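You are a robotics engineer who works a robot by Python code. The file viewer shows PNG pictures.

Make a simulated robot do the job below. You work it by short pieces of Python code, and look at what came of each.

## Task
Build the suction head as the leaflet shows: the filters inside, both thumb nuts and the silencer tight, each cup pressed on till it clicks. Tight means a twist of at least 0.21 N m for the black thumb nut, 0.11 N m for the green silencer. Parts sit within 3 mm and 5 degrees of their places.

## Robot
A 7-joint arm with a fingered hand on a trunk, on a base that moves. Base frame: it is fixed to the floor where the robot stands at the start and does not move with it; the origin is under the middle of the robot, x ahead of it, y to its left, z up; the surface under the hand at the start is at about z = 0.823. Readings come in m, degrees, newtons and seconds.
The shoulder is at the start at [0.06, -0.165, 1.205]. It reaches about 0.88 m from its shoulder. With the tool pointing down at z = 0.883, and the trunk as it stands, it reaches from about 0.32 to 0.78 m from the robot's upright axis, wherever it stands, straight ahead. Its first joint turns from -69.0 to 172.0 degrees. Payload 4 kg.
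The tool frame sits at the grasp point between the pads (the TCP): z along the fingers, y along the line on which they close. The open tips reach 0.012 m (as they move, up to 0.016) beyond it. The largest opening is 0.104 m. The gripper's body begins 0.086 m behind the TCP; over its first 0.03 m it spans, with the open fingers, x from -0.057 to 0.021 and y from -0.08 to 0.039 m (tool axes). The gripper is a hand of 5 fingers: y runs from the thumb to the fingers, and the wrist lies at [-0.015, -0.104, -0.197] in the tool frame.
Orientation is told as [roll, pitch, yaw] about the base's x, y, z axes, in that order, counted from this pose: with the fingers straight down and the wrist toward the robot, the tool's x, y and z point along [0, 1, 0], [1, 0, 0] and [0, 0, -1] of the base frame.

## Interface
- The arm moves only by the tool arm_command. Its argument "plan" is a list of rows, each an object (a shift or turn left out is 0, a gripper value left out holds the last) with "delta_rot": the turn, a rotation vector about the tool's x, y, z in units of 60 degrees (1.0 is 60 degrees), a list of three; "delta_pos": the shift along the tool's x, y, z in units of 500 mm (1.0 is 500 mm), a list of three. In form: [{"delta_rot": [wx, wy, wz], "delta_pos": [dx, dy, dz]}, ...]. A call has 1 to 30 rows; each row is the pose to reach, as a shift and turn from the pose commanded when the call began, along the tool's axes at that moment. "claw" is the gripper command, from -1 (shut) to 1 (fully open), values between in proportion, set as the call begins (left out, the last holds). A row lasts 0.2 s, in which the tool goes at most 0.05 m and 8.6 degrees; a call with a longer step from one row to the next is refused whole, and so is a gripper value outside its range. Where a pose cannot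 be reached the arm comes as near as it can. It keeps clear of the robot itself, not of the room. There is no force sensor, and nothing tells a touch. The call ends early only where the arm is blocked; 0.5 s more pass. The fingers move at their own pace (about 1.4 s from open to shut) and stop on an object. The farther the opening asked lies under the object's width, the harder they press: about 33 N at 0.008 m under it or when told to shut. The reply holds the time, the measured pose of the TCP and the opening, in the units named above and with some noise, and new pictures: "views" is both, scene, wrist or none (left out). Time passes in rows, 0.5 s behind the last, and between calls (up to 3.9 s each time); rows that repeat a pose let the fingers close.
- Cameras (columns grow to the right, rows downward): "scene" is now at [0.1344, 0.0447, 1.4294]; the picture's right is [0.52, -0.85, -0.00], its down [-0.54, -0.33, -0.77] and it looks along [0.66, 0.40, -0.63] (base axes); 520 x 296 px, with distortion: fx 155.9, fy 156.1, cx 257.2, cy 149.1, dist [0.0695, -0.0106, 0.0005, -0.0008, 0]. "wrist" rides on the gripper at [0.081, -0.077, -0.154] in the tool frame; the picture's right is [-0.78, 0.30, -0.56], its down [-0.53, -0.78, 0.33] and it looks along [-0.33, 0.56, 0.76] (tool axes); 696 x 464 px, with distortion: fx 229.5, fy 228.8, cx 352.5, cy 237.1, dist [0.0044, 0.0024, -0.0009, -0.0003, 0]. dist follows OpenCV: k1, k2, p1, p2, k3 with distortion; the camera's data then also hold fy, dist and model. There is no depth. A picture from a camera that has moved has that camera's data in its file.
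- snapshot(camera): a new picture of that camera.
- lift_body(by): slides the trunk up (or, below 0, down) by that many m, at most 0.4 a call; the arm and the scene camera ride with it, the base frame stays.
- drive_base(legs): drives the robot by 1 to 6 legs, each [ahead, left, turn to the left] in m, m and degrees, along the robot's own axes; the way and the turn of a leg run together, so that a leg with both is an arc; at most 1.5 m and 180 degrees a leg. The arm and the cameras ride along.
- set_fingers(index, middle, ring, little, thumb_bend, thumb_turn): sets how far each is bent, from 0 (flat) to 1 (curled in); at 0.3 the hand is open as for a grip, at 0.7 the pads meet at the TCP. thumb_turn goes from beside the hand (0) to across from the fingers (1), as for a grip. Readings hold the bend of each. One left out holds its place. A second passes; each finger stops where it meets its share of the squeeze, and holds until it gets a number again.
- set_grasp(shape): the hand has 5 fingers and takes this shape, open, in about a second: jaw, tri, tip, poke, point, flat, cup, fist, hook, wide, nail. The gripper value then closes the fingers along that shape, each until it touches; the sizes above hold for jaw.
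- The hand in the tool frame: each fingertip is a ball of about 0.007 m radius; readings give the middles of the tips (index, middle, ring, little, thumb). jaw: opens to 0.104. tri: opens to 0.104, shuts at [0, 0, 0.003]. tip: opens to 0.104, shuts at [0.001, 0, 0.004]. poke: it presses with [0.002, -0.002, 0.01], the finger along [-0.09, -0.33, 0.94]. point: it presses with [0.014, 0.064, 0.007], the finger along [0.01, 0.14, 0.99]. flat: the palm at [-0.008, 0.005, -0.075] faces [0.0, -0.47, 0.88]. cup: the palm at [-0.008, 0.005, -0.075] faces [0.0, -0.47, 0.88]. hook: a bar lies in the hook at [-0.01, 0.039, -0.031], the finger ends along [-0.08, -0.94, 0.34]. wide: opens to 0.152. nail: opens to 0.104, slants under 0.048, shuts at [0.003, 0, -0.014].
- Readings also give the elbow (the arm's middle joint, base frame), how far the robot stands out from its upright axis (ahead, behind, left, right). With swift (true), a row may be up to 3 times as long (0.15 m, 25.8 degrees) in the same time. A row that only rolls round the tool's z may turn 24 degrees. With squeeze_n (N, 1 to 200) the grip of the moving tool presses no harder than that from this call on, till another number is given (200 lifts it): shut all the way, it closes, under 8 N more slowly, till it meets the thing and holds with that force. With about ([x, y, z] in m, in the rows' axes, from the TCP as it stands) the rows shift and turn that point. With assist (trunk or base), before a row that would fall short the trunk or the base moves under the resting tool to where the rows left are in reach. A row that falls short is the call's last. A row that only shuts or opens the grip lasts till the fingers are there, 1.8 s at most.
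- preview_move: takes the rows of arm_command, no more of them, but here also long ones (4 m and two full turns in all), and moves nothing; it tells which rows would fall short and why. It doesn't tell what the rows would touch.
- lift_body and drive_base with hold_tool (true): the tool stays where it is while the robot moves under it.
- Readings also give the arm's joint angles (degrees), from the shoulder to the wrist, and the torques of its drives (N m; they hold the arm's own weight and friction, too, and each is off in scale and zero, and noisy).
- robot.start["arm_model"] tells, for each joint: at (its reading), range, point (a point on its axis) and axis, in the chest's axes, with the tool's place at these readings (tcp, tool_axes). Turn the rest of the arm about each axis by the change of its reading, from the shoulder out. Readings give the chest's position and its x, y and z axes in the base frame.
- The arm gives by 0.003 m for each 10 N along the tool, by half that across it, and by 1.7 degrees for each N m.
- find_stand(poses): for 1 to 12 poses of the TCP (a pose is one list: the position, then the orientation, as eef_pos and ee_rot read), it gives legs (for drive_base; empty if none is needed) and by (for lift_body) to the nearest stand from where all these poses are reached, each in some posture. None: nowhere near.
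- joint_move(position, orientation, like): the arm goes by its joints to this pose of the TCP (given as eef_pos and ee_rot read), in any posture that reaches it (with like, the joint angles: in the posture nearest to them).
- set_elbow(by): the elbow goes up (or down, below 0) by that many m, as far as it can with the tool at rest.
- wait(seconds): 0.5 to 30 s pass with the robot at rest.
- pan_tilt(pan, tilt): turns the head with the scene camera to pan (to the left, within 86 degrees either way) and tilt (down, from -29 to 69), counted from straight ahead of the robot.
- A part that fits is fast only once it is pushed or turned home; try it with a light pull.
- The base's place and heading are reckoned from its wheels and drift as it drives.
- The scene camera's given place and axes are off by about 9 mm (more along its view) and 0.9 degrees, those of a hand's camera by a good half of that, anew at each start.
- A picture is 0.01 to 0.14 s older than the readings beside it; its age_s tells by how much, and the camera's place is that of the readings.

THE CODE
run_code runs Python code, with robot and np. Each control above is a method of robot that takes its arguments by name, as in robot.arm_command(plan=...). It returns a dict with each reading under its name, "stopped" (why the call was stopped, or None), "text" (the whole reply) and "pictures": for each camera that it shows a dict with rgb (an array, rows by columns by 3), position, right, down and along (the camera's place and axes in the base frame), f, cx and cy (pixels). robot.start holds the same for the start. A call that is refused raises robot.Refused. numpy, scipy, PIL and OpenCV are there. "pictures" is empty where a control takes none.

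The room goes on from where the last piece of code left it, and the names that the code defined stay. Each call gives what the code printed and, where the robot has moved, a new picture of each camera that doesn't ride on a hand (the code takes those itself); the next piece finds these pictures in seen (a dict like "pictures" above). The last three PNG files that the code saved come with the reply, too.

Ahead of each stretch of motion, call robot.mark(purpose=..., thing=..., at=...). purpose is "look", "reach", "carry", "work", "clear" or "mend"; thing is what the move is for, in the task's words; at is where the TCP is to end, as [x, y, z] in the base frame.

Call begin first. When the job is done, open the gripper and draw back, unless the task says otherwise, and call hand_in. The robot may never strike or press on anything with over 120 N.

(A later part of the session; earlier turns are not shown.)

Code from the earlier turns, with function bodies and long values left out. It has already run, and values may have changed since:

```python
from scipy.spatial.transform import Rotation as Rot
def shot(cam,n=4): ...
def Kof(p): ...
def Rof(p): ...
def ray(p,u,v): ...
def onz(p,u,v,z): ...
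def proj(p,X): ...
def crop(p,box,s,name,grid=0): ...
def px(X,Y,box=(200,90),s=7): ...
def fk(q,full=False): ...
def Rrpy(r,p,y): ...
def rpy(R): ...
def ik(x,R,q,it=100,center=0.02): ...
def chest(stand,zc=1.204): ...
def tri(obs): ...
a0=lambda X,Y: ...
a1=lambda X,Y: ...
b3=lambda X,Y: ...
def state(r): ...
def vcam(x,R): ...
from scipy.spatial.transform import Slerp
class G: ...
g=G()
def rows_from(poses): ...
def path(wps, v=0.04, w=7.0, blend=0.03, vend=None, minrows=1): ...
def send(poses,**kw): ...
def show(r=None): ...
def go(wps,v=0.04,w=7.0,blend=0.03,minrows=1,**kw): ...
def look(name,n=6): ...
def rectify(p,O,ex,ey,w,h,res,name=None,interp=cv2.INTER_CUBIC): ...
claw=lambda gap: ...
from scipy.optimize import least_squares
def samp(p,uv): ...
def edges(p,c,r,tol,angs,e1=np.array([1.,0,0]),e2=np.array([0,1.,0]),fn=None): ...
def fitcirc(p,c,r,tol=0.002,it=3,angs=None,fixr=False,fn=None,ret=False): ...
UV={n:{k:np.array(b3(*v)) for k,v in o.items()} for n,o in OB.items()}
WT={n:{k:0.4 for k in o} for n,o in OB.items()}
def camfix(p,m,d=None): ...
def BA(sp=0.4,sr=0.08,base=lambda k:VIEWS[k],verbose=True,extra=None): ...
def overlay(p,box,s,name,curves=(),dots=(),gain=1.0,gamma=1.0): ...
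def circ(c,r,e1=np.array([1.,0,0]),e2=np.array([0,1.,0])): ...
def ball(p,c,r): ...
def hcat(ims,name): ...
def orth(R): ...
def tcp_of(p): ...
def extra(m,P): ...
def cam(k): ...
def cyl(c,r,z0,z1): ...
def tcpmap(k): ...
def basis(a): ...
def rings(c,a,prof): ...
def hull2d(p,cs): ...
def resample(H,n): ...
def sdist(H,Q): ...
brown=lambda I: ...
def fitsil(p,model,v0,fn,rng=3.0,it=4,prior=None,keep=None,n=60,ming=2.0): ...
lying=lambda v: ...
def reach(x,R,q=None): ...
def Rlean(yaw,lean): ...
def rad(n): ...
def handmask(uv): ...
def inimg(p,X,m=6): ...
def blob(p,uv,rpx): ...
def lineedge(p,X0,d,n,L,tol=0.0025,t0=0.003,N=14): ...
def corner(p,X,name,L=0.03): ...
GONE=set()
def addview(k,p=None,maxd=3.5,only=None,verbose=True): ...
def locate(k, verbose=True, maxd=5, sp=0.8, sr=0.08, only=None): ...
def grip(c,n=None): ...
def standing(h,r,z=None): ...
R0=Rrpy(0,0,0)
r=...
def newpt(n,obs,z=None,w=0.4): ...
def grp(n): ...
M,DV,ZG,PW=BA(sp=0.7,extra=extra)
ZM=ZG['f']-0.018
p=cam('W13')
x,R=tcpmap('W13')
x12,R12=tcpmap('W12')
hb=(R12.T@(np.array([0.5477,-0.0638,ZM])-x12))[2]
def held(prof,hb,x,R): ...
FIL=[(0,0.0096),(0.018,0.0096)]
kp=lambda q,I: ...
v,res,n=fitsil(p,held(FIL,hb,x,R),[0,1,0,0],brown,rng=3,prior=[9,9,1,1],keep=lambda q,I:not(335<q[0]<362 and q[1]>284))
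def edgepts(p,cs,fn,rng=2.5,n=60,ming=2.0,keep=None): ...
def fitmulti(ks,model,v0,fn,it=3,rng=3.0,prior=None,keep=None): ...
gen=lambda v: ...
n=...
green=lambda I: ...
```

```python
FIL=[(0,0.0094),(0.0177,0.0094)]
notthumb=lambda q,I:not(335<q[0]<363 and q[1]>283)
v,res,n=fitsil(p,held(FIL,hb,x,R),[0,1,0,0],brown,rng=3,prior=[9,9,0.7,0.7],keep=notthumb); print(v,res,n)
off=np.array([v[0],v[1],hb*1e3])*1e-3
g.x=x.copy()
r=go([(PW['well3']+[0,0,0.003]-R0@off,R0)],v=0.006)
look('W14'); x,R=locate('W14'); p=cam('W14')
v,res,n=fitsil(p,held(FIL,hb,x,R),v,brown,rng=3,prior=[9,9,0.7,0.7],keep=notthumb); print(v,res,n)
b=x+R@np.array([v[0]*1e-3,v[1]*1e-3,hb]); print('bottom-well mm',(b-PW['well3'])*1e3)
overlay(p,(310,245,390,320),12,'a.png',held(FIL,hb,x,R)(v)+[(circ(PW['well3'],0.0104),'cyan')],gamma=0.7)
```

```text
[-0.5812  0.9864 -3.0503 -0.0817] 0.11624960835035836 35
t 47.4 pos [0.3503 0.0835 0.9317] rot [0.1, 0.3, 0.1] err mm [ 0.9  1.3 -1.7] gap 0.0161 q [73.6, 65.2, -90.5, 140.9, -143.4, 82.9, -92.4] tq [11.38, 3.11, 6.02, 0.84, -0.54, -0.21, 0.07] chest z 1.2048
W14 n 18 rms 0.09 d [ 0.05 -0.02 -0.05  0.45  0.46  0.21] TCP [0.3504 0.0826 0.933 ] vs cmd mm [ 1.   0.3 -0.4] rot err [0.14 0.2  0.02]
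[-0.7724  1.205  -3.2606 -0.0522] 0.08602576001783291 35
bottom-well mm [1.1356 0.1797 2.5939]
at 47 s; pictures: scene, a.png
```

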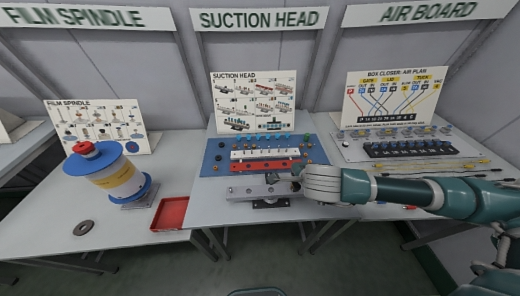

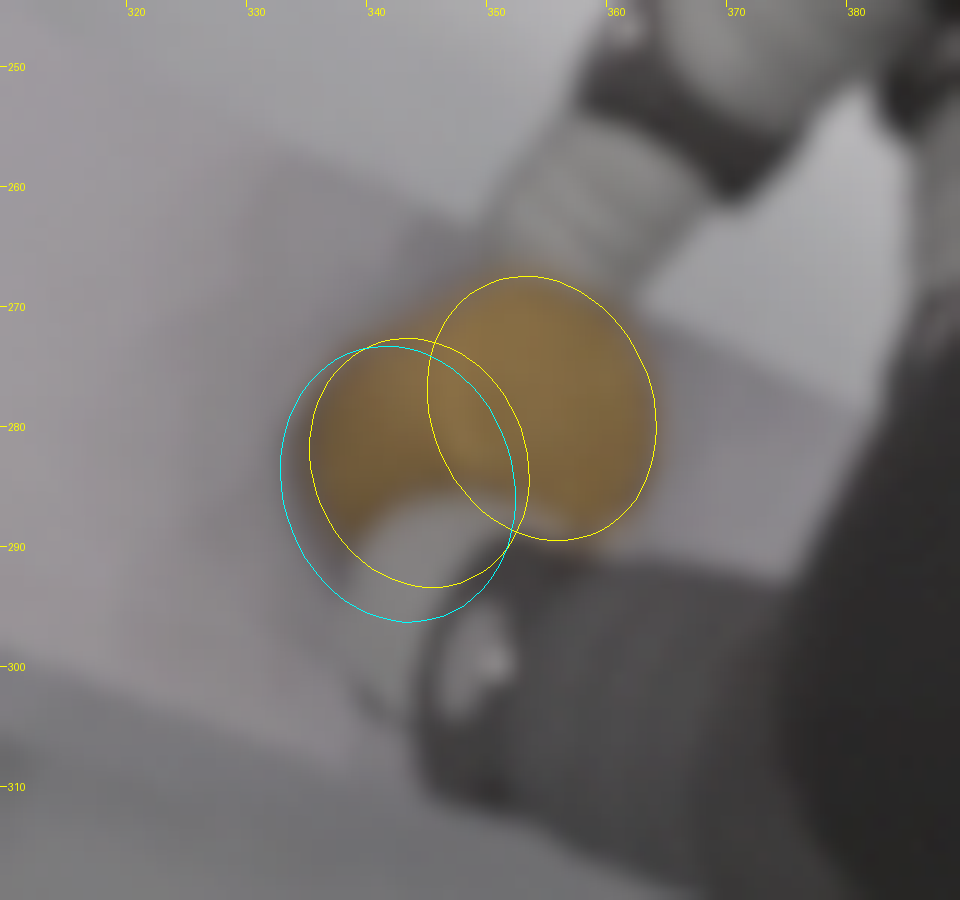

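```python
r=go([(g.x+[-0.0010,-0.0001,-0.001],R0),(g.x+[-0.0010,-0.0001,-0.0076],R0)],v=0.002,blend=0.0005); print(r['fingertips'][0],r['fingertips'][4])
look('W15'); x,R=locate('W15'); p=cam('W15')
b=x+R@np.array([v[0]*1e-3,v[1]*1e-3,hb]); print('bottom-well mm',(b-PW['well3'])*1e3)
overlay(p,(310,245,390,320),12,'a.png',held(FIL,hb,x,R)(v)+[(circ(PW['well3'],0.0104),'cyan')],gamma=0.7)
```

```text
t 49.1 pos [0.3497 0.082  0.9246] rot [0.1, 0.3, 0.1] err mm [ 1.3 -0.1 -1.2] gap 0.0159 q [72.5, 65.1, -91.2, 140.7, -145.0, 82.3, -92.0] tq [10.7, 3.31, 5.5, 0.83, -0.62, -0.31, 0.1] chest z 1.2048
[0.0016, 0.0164, 0.0039] [0.001, -0.0133, 0.0026]
W15 n 16 rms 0.09 d [ 0.06 -0.05 -0.1   0.11  0.02  0.67] TCP [0.3491 0.0821 0.9257] vs cmd mm [ 0.8 -0.  -0.1] rot err [0.12 0.2  0.04]
bottom-well mm [-0.0742 -0.2778 -4.7237]
at 49 s; pictures: scene, a.png
```

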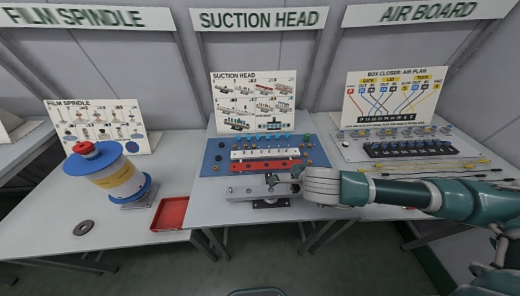

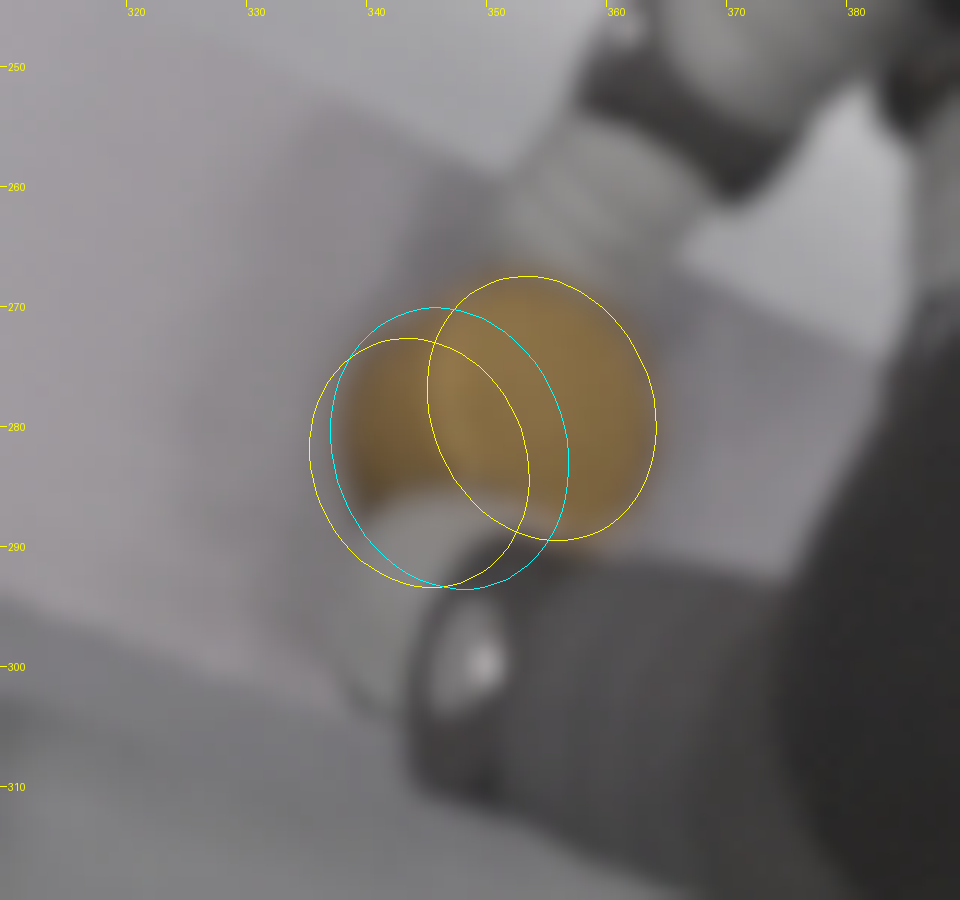

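```python
robot.mark(purpose='clear',thing='filter',at=[0.349,0.082,0.926])
r=grip(claw(0.036))
look('W16'); x,R=locate('W16'); p=cam('W16')
def seat(p,n,z0=0.920):
    c=PW[n].copy(); best=None
    m=lambda v:rings([c[0]+v[0]*1e-3,c[1]+v[1]*1e-3,0],[0,0,1],[(c[2],0.0094),(v[2]*1e-3,0.0094)])
    v,res,k=fitsil(p,m,[0,0,z0*1e3],brown,rng=3,prior=[1,1,20]); print(n,'seat',v,res,k); return m(v)
cs=seat(p,'well3')
overlay(p,(310,245,390,320),12,'a.png',cs+[(circ(PW['well3'],0.0104),'cyan')],gamma=0.7)
```

```text
grip t 50.8 gap 0.035 tips [0.0013, 0.0253, 0.0035] [-0.0091, -0.0041, -0.0484] [0.0, -0.0261, 0.0034] tq [11.19, 3.64, 5.82, 1.01, -0.56, -0.12, 0.12]
W16 n 16 rms 0.1 d [ 0.05 -0.04 -0.1   0.13 -0.04  0.45] TCP [0.3491 0.082  0.9255] vs cmd mm [ 0.7 -0.1 -0.3] rot err [0.12 0.2  0.02]
well3 seat [  0.3579  -0.1496 921.7201] 0.13503958904976798 60
at 51 s; pictures: scene, a.png
```

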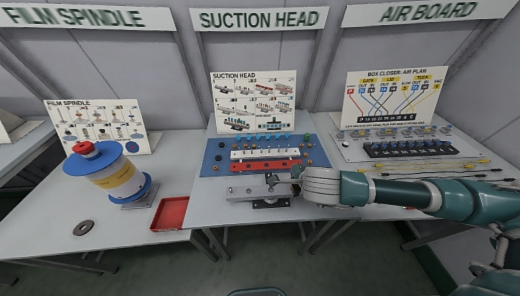

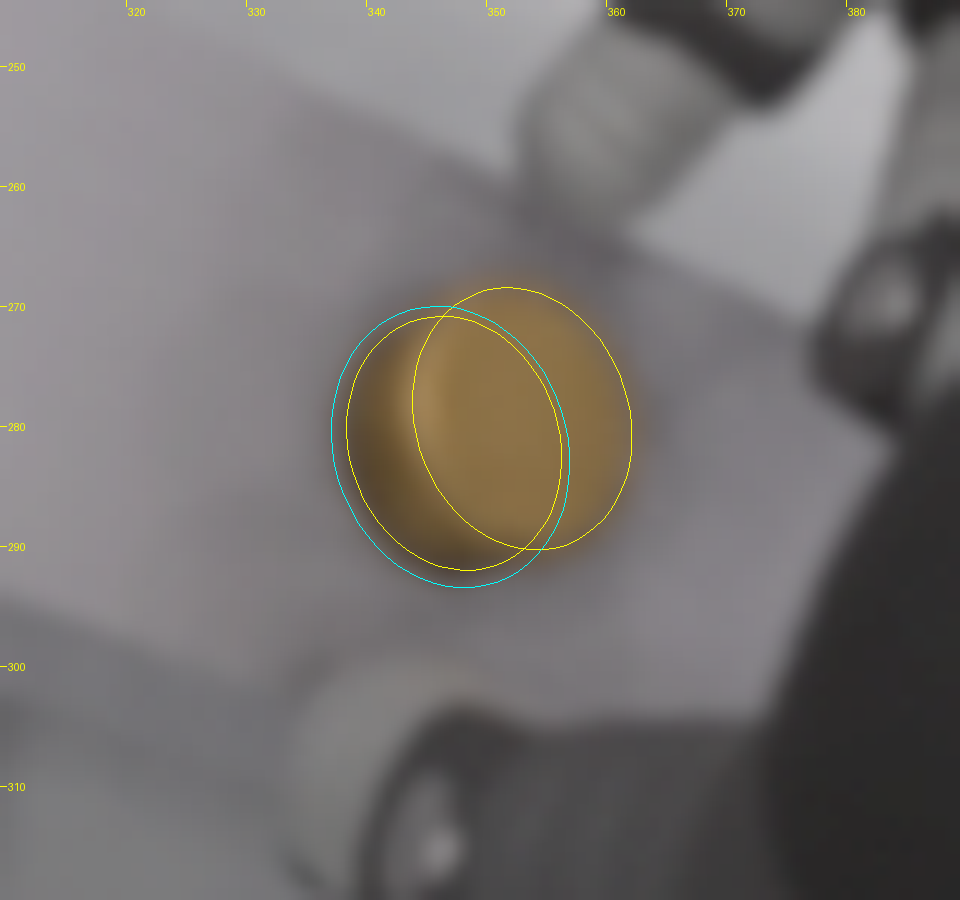

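```python
def vel_path(wps,vs,w=7.5,blend=0.02,acc=0.014):
    # like path, with a speed limit for each leg and a bound on the change of step per row
    X=[g.x]+[np.array(a[0],float) for a in wps]; Rs=[g.R]+[a[1] for a in wps]
    D=[max(np.linalg.norm(X[i+1]-X[i]),np.degrees(Rot.from_matrix(Rs[i].T@Rs[i+1]).magnitude())/w*vs[i],1e-5) for i in range(len(wps))]
    T=np.r_[0,np.cumsum(D)]; sl=Slerp(T,Rot.from_matrix(np.array(Rs))); X=np.array(X)
    bl=[blend]*len(T) if np.isscalar(blend) else [0]+list(blend)
    lin=lambda t:np.array([np.interp(t,T,X[:,k]) for k in range(3)])
    def pos(t):
        for i in range(1,len(T)-1):
            b=min(bl[i],D[i-1]*(0.8 if i==1 else 0.5),D[i]*(0.8 if i==len(T)-2 else 0.5))
            if len(T)==3: b=min(bl[i],D[0]*0.8,D[1]*0.8)
            if abs(t-T[i])<b:
                s=(t-T[i]+b)/(2*b); return (1-s)**2*lin(T[i]-b)+2*s*(1-s)*X[i]+s*s*lin(T[i]+b)
        return lin(t)
    s=np.linspace(0,T[-1],1500); ds=s[1]; vm=np.array([vs[min(len(vs)-1,np.searchsorted(T,t,side='right')-1)] for t in s],float); vm[0]=vm[-1]=0
    for i in range(1,len(s)): vm[i]=min(vm[i],np.sqrt(vm[i-1]**2+2*acc*ds))
    for i in range(len(s)-2,-1,-1): vm[i]=min(vm[i],np.sqrt(vm[i+1]**2+2*acc*ds))
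    tt=np.r_[0,np.cumsum(2*ds/(vm[1:]+vm[:-1]))]; n=int(np.ceil(tt[-1]))
    return [(pos(t),sl(min(t,T[-1])).as_matrix()) for t in np.interp(np.arange(1,n+1)/n*tt[-1],tt,s)]
def move(wps,vs,w=7.5,blend=0.02,acc=0.014,check=True,**kw):
    P=vel_path(wps,vs,w,blend,acc)
    if check:
        t=robot.preview_move(plan=rows_from(P[::max(1,int(np.ceil(len(P)/29)))]+[P[-1]]))['text']
        if not t.startswith('every row is in reach'): raise Exception(t)
    r=send(P,**kw); show(r); return r
NV=[17]
def see(**kw):
    k='W%d'%NV[0]; NV[0]+=1; look(k); x,R=locate(k,**kw); g.k=k; g.tx,g.tR=x,R; return cam(k),x,R
def tipsw(x,R): return [x+R@np.array(t) for t in g.r['fingertips']]
g.x=x.copy()
Rp=Rrpy(0,0,-45); c=np.array([0.6148,-0.0282,0.8757]); goff=np.array([0.0008,0,0])
robot.mark(purpose='reach',thing='filter',at=c.tolist())
T_=c-Rp@goff
r=move([(g.x+[0,0,0.052],g.R),(T_+[0,0,0.075],Rp),(T_+[0,0,0.026],Rp)],[0.02,0.042,0.014],blend=[0.025,0.03])
p,x,R=see()
v,res,n=fitsil(p,standing(0.0177,0.0094),c[:2]*1e3,brown,rng=4); print(v,res,n)
overlay(p,(260,190,440,360),6,'a.png',standing(0.0177,0.0094)(v)+[(ball(p,t-[0,0,0.026],0.007),'red') for t in np.array(tipsw(x,R))[[0,4]]],gamma=0.7)
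```

```text
t 54.5 pos [ 0.6129 -0.0301  0.9015] rot [0.0, -0.2, -44.9] err mm [-1.3 -1.3 -0.2] gap 0.0345 q [78.1, 44.7, -88.5, 78.4, -134.8, 81.3, -87.6] tq [19.27, 2.87, 6.96, 0.37, -0.57, -0.12, 0.05] chest z 1.2016
W17 n 14 rms 0.16 d [ 0.02  0.04  0.01 -0.31  0.16 -0.29] TCP [ 0.6137 -0.0289  0.9014] vs cmd mm [-0.5 -0.2 -0.3] rot err [-0.05 -0.03  0.04]
[615.1073 -28.5131] 0.10723678432784567 60
at 55 s; pictures: scene, a.png
```

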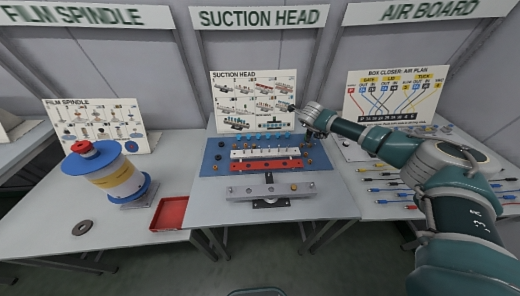

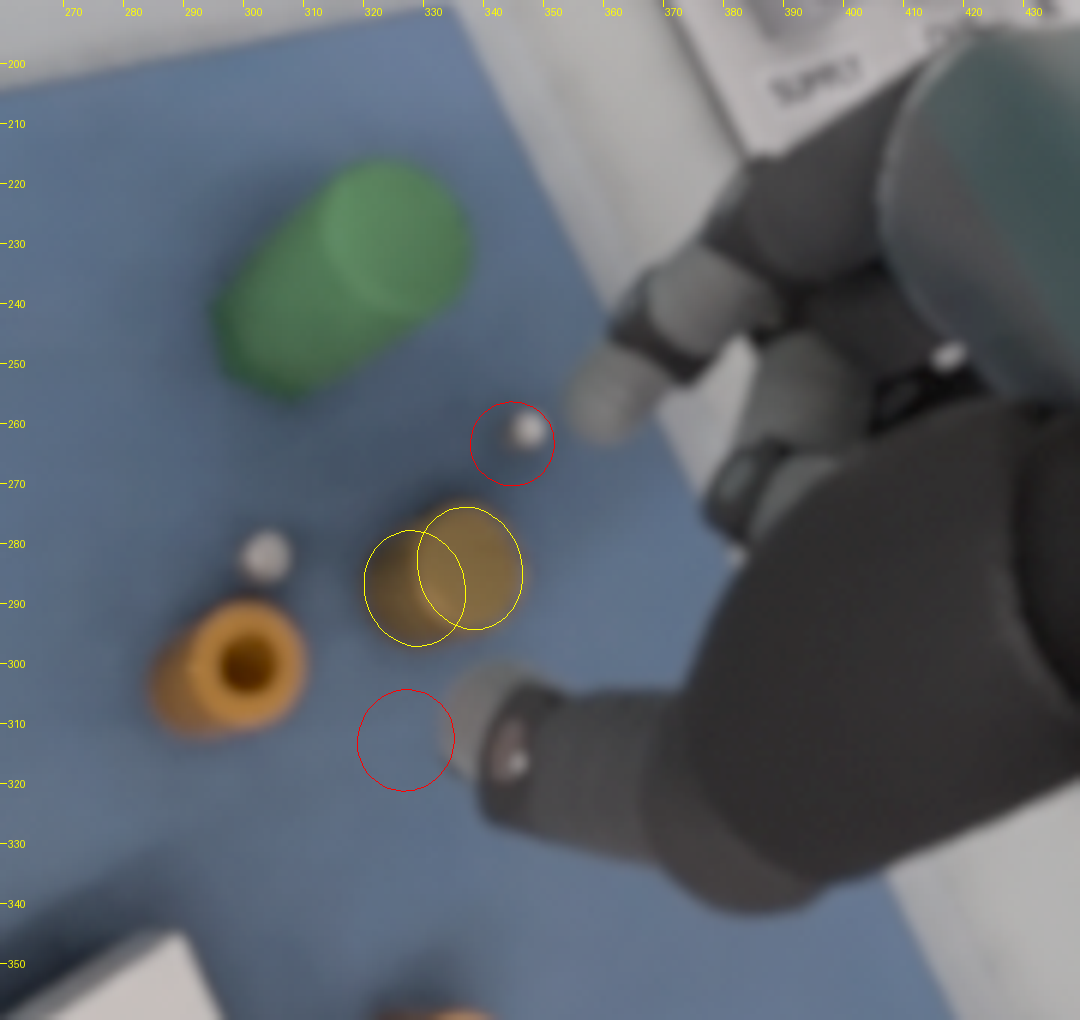

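```python
g.x=x.copy(); c=np.array([v[0]*1e-3,v[1]*1e-3,0.8757]); T_=c-Rp@goff
r=move([(T_,Rp)],[0.006],acc=0.004)
p,x,R=see()
v,res,n=fitsil(p,standing(0.0177,0.0094),c[:2]*1e3,brown,rng=4); o=R.T@(np.r_[v*1e-3,ZM]-x); print(v,res,n,'in tool',o)
assert res<0.4 and abs(o[0]-0.0008)<0.0018 and abs(o[1])<0.003 and abs(x[2]-g.x[2])<0.0015
GONE.add('f2')
r=grip(-1,8)
p,x,R=see(); hb=(R.T@(np.r_[v*1e-3,ZM]-x))[2]
v,res,n=fitsil(p,held(FIL,hb,x,R),[o[0]*1e3,o[1]*1e3,0,0],brown,rng=3,prior=[9,9,0.7,0.7],keep=notthumb); print(hb,v,res,n)
overlay(p,(310,245,390,320),10,'a.png',held(FIL,hb,x,R)(v),gamma=0.7)
```

```text
t 56.2 pos [ 0.6141 -0.0284  0.8758] rot [0.0, -0.2, -44.9] err mm [-0.4  0.7  0.1] gap 0.0345 q [75.9, 43.7, -89.2, 76.6, -136.1, 78.8, -86.4] tq [19.1, 3.28, 7.44, -0.55, -0.45, -0.14, 0.04] chest z 1.2016
W18 n 11 rms 0.19 d [-0.03  0.01 -0.05 -1.14  0.04  0.53] TCP [ 0.6139 -0.028   0.8756] vs cmd mm [-0.7  1.1 -0.1] rot err [-0.1   0.05  0.03]
[615.1379 -28.4887] 0.19176103447392734 60 in tool [0.0006 0.0012 0.0178]
grip t 57.7 gap 0.0136 tips [0.0007, 0.0123, 0.0047] [-0.0092, -0.0034, -0.051] [-0.0004, -0.0178, 0.0022] tq [19.39, 3.16, 7.11, 0.2, -0.53, -0.09, 0.06]
W19 n 10 rms 0.15 d [-0.03  0.01 -0.02 -1.02 -0.26  0.55] TCP [ 0.6142 -0.0287  0.8755] vs cmd mm [-0.3  0.4 -0.2] rot err [-0.11  0.07  0.04]
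0.017661137878511965 [ 1.1302 -2.5974 -0.0698  0.2225] 0.18628984043667174 35
at 58 s; pictures: scene, a.png
```

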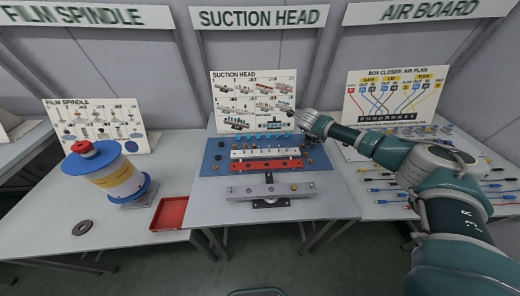

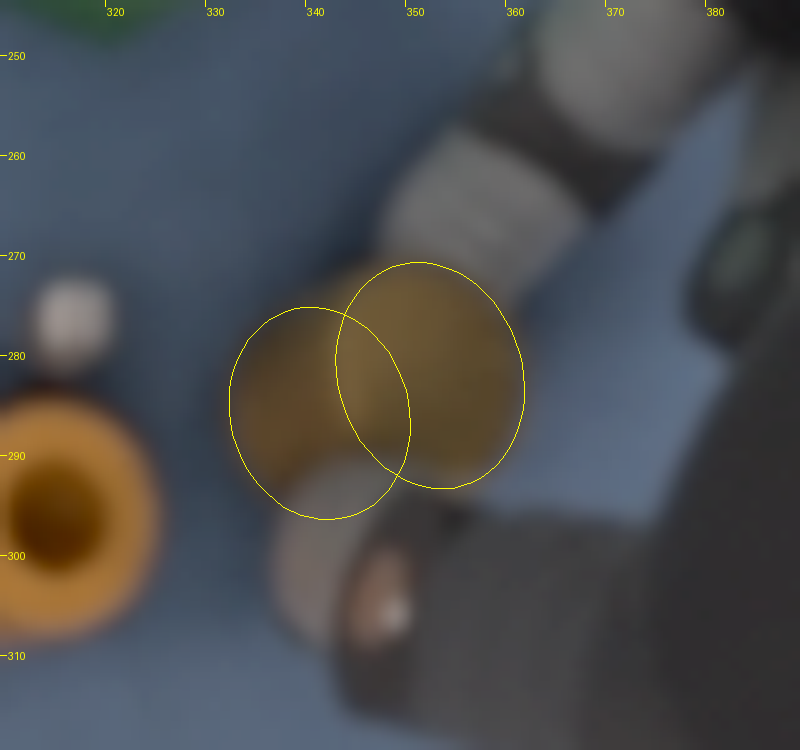

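```python
GONE.add('well3')
def heldoff(v,hb): return np.array([v[0]*1e-3,v[1]*1e-3,hb])
W_=PW['well2']; T_=W_-Rp@heldoff(v,hb)
robot.mark(purpose='carry',thing='filter',at=(T_-[0,0,0.005]).round(4).tolist())
g.x=x.copy()
r=move([(g.x+[0,0,0.02],Rp),(g.x+[0,0,0.10],Rp),(T_+[0,0,0.055],Rp),(T_+[0,0,0.02],Rp),(T_+[0,0,0.004],Rp)],[0.008,0.025,0.045,0.018,0.006],blend=[0.001,0.04,0.025,0.001])
p,x,R=see()
v,res,n=fitsil(p,held(FIL,hb,x,R),v,brown,rng=3,prior=[9,9,0.7,0.7],keep=notthumb); print(v,res,n)
b=x+R@heldoff(v,hb); print('bottom-well mm',(b-W_)*1e3)
cs=seat(p,'well3')
i1=overlay(p,(310,245,390,320),10,None,held(FIL,hb,x,R)(v)+[(circ(W_,0.0104),'cyan')],gamma=0.7); i1.save('a.png')
overlay(p,(0,0,696,464),2,'c.png',cs)
```

```text
t 62.2 pos [0.3415 0.1588 0.9333] rot [-0.1, -0.1, -44.9] err mm [-0.   0.8 -1. ] gap 0.0135 q [103.1, 26.1, -117.5, 127.7, -110.6, 99.3, -25.7] tq [15.83, 1.05, 5.12, -0.7, -0.22, 0.5, 0.11] chest z 1.2021
W20 n 23 rms 0.19 d [-0.09 -0.   -0.11  0.04 -0.04  0.5 ] TCP [0.3422 0.1588 0.9343] vs cmd mm [0.7 0.7 0.1] rot err [-0.12 -0.04  0.  ]
[ 1.1769 -2.3582 -3.9293  2.3172] 0.10335948858494248 36
bottom-well mm [0.9356 0.5581 4.0834]
Traceback (most recent call last):
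  File "code34", line 8, in seat
    v,res,k=fitsil(p,m,[0,0,z0*1e3],brown,rng=3,prior=[1,1,20]); print(n,'seat',v,res,k); return m(v)
            ~~~~~~^^^^^^^^^^^^^^^^^^^^^^^^^^^^^^^^^^^^^^^^^^^^^
  File "code20", line 29, in fitsil
    s=least_squares(f,v,loss='cauchy',f_scale=0.4,diff_step=None); v=s.x; rng=max(2.0,rng*0.75)
  File "code20", line 28, in <lambda>
    f=lambda v:np.r_[sdist(hull2d(p,model(v)),Q),[] if prior is None else (v-v00)/np.array(prior)*0.3]
                     ~~~~~^^^^^^^^^^^^^^^^^^^^^^
  File "code20", line 15, in sdist
    return (Q@N.T-(N*H).sum(1)).max(1)
            ~^~~~
ValueError: matmul: Input operand 1 has a mismatch in its core dimension 0, with gufunc signature (n?,k),(k,m?)->(n?,m?) (size 2 is different from 0)
at 62 s; pictures: scene
```

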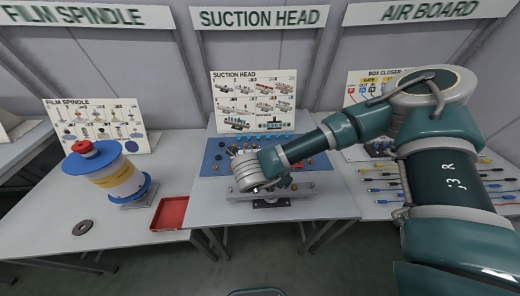

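```python
i1=overlay(p,(310,245,390,320),10,None,held(FIL,hb,x,R)(v)+[(circ(W_,0.0104),'cyan')],gamma=0.7); i1.save('a.png')
overlay(p,(0,0,696,464),2,'c.png')
```

```text
at 62 s; pictures: a.png, c.png
```

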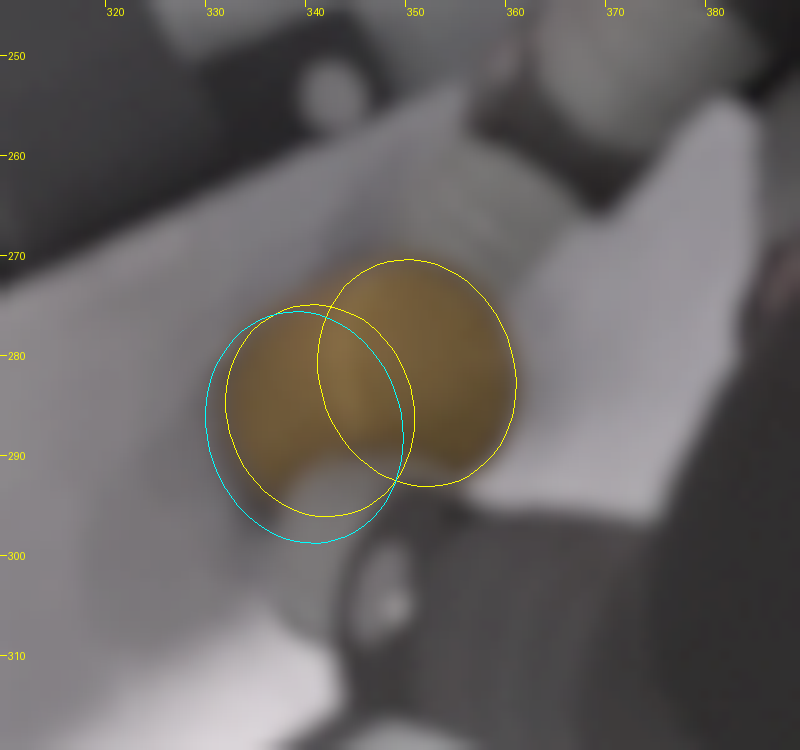

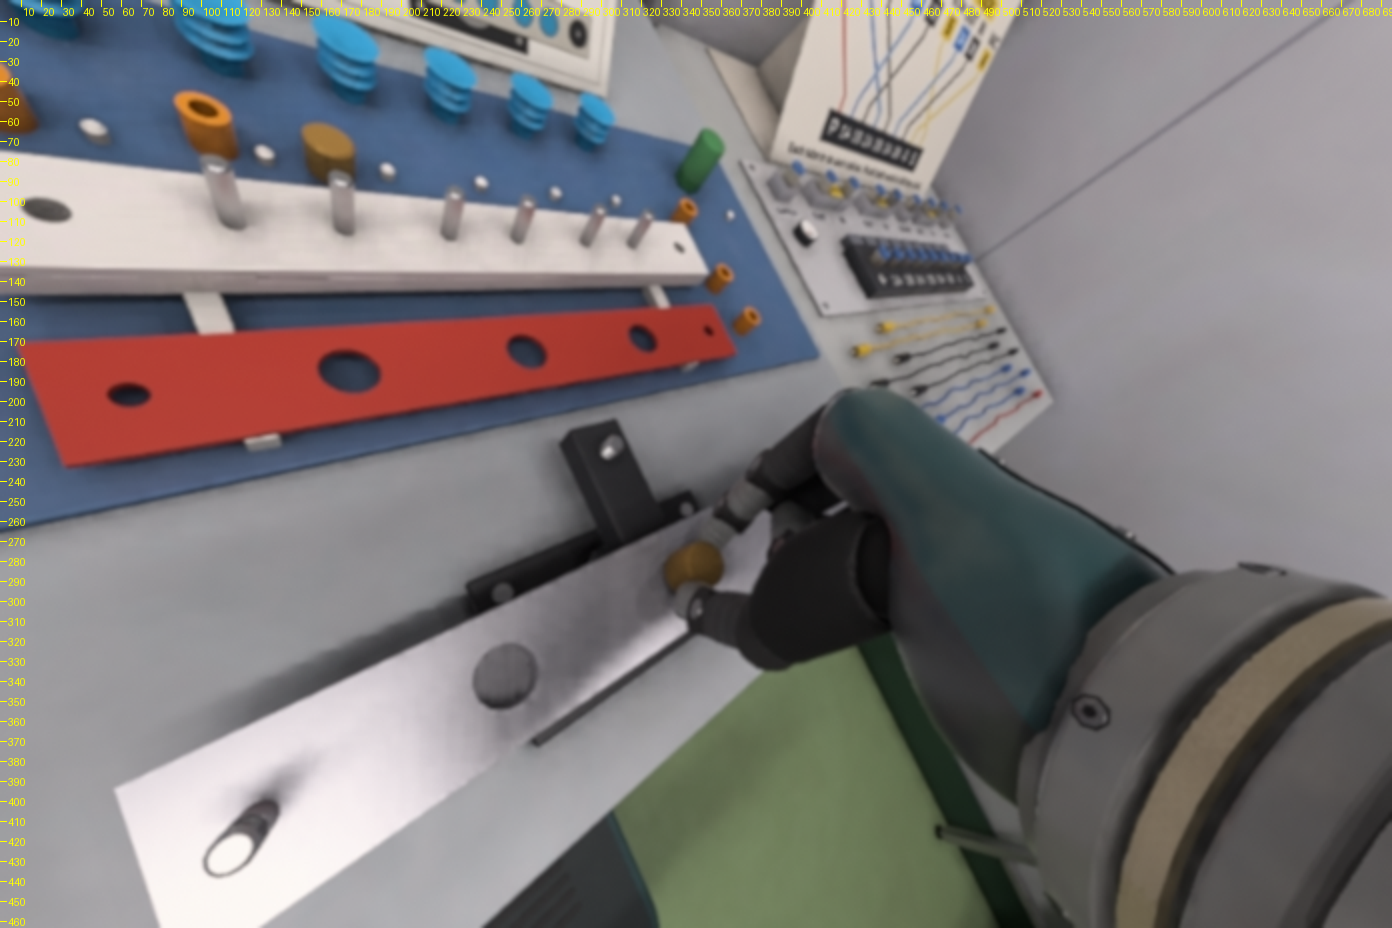

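```python
def insert_filter(wn,x,R,v,hb):
    W_=PW[wn]; d=W_-(x+R@heldoff(v,hb)); g.x=x.copy()
    r=move([(g.x+[d[0],d[1],d[2]+0.002],g.R),(g.x+[d[0],d[1],d[2]-0.0048],g.R)],[0.002,0.002],blend=0.0005,acc=0.002)
    p,x,R=see(); v2,res,n=fitsil(p,held(FIL,hb,x,R),v,brown,rng=3,prior=[9,9,0.7,0.7],keep=lambda q,I:notthumb(q,I) and q[0]>346)
    b=x+R@heldoff(v,hb); print('bottom-well mm',(b-W_)*1e3,v2,r['fingertips'][0],r['fingertips'][4])
    i1=overlay(p,(310,245,390,320),8,None,held(FIL,hb,x,R)(v)+[(circ(W_,0.0104),'cyan')],gamma=0.7); i1.save('a.png')
    assert (b-W_)[2]<-0.0036
    robot.mark(purpose='clear',thing='filter',at=x.round(4).tolist())
    r=grip(claw(0.036)); GONE.add(wn); p,x,R=see(); cs=seat(p,wn)
    hcat([i1,overlay(p,(310,245,390,320),8,None,cs+[(circ(W_,0.0104),'cyan')],gamma=0.7)],'a.png')
    return x,R
GONE.add('well2')
x,R=insert_filter('well2',x,R,v,hb)
```

```text
t 64.4 pos [0.3418 0.1577 0.9246] rot [0.0, -0.1, -44.9] err mm [ 0.5 -0.5 -0.9] gap 0.0138 q [102.0, 26.0, -118.4, 127.5, -112.0, 98.9, -25.2] tq [15.15, 0.42, 4.87, -1.44, -0.26, 0.49, 0.13] chest z 1.2021
W21 n 19 rms 0.14 d [-0.04 -0.01 -0.03  0.83 -0.24 -0.07] TCP [0.3416 0.1576 0.925 ] vs cmd mm [ 0.3 -0.6 -0.5] rot err [-0.12 -0.08 -0.01]
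bottom-well mm [ 0.325  -0.6356 -5.2914] [ 0.9315 -1.8989 -4.1453  2.1823] [0.0007, 0.0123, 0.0047] [-0.0003, -0.017, 0.003]
grip t 65.9 gap 0.0367 tips [0.0002, 0.0257, 0.0041] [-0.0085, -0.004, -0.0476] [0.0001, -0.0254, 0.0026] tq [15.85, 0.8, 5.7, -0.52, 0.0, 0.43, 0.03]
W22 n 20 rms 0.14 d [-0.02  0.   -0.03  0.73 -0.17 -0.3 ] TCP [0.3416 0.1577 0.9245] vs cmd mm [ 0.3 -0.6 -0.9] rot err [-0.12 -0.08 -0.02]
well2 seat [  0.1547   0.2917 921.9768] 0.11226556556019318 60
at 66 s; pictures: scene, a.png
```

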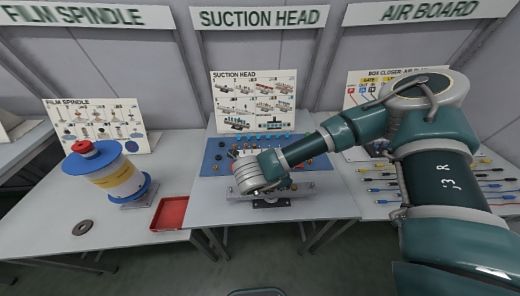

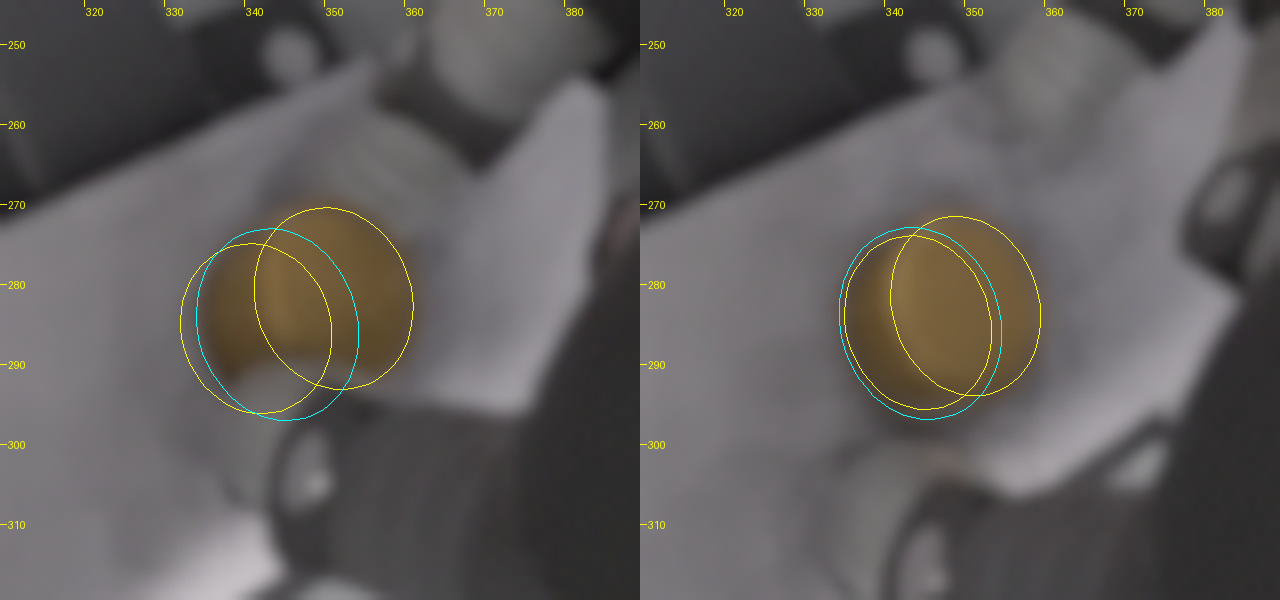

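```python
def hover_over(c,Rp,thing,goff,zsafe,hov=0.026,up=0.02,**kw):
    T_=np.array(c)-Rp@goff; robot.mark(purpose='reach',thing=thing,at=T_.round(4).tolist())
    return move([(g.x+[0,0,up],g.R),(np.r_[g.x[:2],zsafe],g.R),(np.r_[T_[:2],zsafe],Rp),(T_+[0,0,hov],Rp)],[0.01,0.025,0.045,0.014],blend=[0.001,0.03,0.03],**kw)
g.x=x.copy(); c=np.array([0.5938,0.2432,0.8757]); Rp=Rrpy(0,0,-42)
r=hover_over(c,Rp,'filter',goff,0.965,up=0.015)
p,x,R=see()
v,res,n=fitsil(p,standing(0.0177,0.0094),c[:2]*1e3,brown,rng=4); print(v,res,n)
overlay(p,(200,160,460,400),5,'a.png',standing(0.0177,0.0094)(v)+[(ball(p,t-[0,0,0.026],0.007),'red') for t in np.array(tipsw(x,R))[[0,4]]],gamma=0.7)
```

```text
t 69.5 pos [0.5923 0.2435 0.9008] rot [-0.3, 0.0, -42.1] err mm [-1.   0.9 -0.9] gap 0.0361 q [92.7, 7.5, -115.3, 64.1, -112.6, 81.0, -67.4] tq [22.38, 0.94, 5.18, -2.96, -0.54, 0.13, 0.13] chest z 1.2025
W23 n 13 rms 0.24 d [ 0.04  0.06 -0.08  0.26 -1.6   0.04] TCP [0.5929 0.2419 0.9009] vs cmd mm [-0.4 -0.7 -0.8] rot err [-0.14  0.25 -0.13]
[593.9892 243.184 ] 0.12447307931273599 60
at 70 s; pictures: scene, a.png
```

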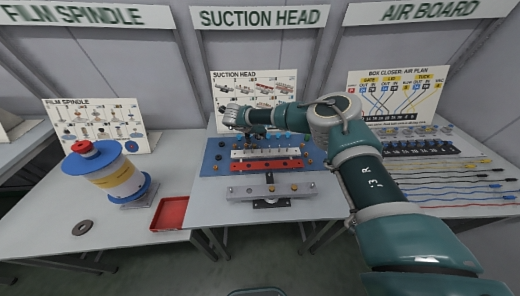

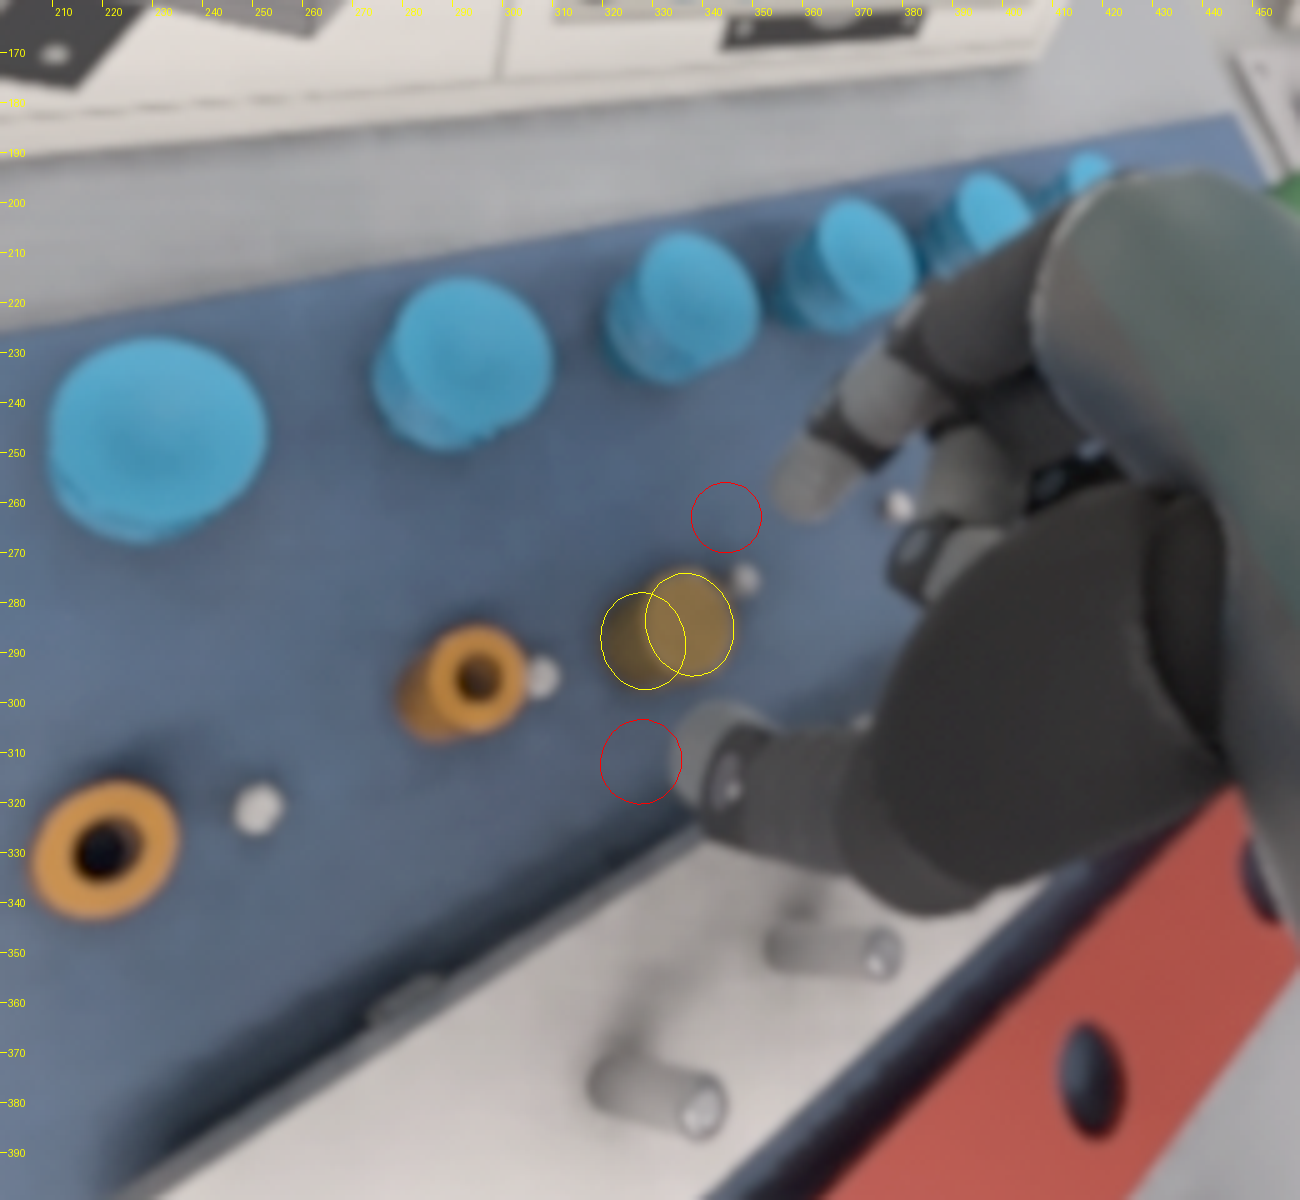

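```python
g.x=x.copy(); c=np.array([v[0]*1e-3,v[1]*1e-3,0.8757]); T_=c-Rp@goff
r=move([(T_,Rp)],[0.006],acc=0.004)
p,x,R=see()
v,res,n=fitsil(p,standing(0.0177,0.0094),c[:2]*1e3,brown,rng=4); o=R.T@(np.r_[v*1e-3,ZM]-x); print(v,res,n,'in tool',o)
assert res<0.4 and abs(o[0]-0.0008)<0.0018 and abs(o[1])<0.003 and abs(x[2]-g.x[2])<0.0015
GONE.add('f1')
r=grip(-1,8)
p,x,R=see(); hb=(R.T@(np.r_[v*1e-3,ZM]-x))[2]
v,res,n=fitsil(p,held(FIL,hb,x,R),[o[0]*1e3,o[1]*1e3,0,0],brown,rng=3,prior=[9,9,0.7,0.7],keep=notthumb); print(hb,v,res,n)
i0=overlay(p,(310,245,390,320),8,'a.png',held(FIL,hb,x,R)(v),gamma=0.7)
assert res<0.4 and 0.012<r['finger_gap']<0.018
def carry(T_,Rp,thing,zsafe,gap=0.004,up=0.02,slow=0.02,**kw):
    robot.mark(purpose='carry',thing=thing,at=T_.round(4).tolist())
    return move([(g.x+[0,0,up],g.R),(np.r_[g.x[:2],zsafe],g.R),(np.r_[T_[:2],zsafe],Rp),(T_+[0,0,gap+slow-0.004],Rp),(T_+[0,0,gap],Rp)],[0.008,0.025,0.045,0.018,0.006],blend=[0.001,0.035,0.025,0.001],**kw)
Rp=Rrpy(0,0,-10); W_=PW['well1']; g.x=x.copy(); GONE.add('well1')
r=carry(W_-Rp@heldoff(v,hb),Rp,'filter',0.985)
p,x,R=see()
v,res,n=fitsil(p,held(FIL,hb,x,R),v,brown,rng=3,prior=[9,9,0.7,0.7],keep=notthumb); print(v,res,n)
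b=x+R@heldoff(v,hb); print('bottom-well mm',(b-W_)*1e3)
hcat([i0,overlay(p,(310,245,390,320),8,None,held(FIL,hb,x,R)(v)+[(circ(W_,0.0104),'cyan')],gamma=0.7)],'a.png')
overlay(p,(0,0,696,464),2,'c.png')
```

```text
t 70.9 pos [0.5936 0.2447 0.8766] rot [-0.3, -0.1, -42.1] err mm [0.1 2.1 0.9] gap 0.0361 q [90.3, 6.5, -116.2, 62.0, -113.8, 79.2, -66.7] tq [21.88, 1.38, 5.19, -2.94, -0.49, 0.12, 0.07] chest z 1.2025
W24 n 10 rms 0.18 d [-0.05  0.01 -0.01 -0.1  -1.78  0.28] TCP [0.5929 0.2429 0.8759] vs cmd mm [-0.5  0.3  0.2] rot err [-0.23  0.23 -0.09]
[593.9363 243.4144] 0.12847667464555457 60 in tool [0.0012 0.0004 0.0181]
grip t 72.2 gap 0.0138 tips [0.0009, 0.0127, 0.004] [-0.0093, -0.0039, -0.0487] [0.0007, -0.0181, 0.0033] tq [21.57, 0.55, 5.15, -2.8, -0.48, 0.1, 0.06]
W25 n 8 rms 0.11 d [-0.02  0.02  0.   -0.27 -1.27 -1.63] TCP [0.5923 0.2429 0.8752] vs cmd mm [-1.1  0.3 -0.5] rot err [-0.29  0.19 -0.12]
0.01741675318887246 [ 1.461  -3.1363 -0.9043  0.2493] 0.15009094435620796 36
t 76.4 pos [0.3341 0.2383 0.9343] rot [0.0, 0.0, -9.9] err mm [0.6 0.3 0.2] gap 0.0139 q [103.2, 20.6, -117.5, 129.5, -124.8, 88.2, -48.3] tq [15.64, 1.43, 5.66, -0.68, -0.46, 0.34, 0.08] chest z 1.2074
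W26 n 13 rms 0.18 d [ 0.01 -0.02 -0.01  0.69  0.81  1.76] TCP [0.3347 0.2381 0.9358] vs cmd mm [1.2 0.1 1.8] rot err [-0.02  0.06  0.11]
[ 1.8311 -2.7276 -2.7096  0.5142] 0.092770186486689 37
bottom-well mm [1.6283 0.3968 5.7851]
at 76 s; pictures: scene, a.png, c.png
```

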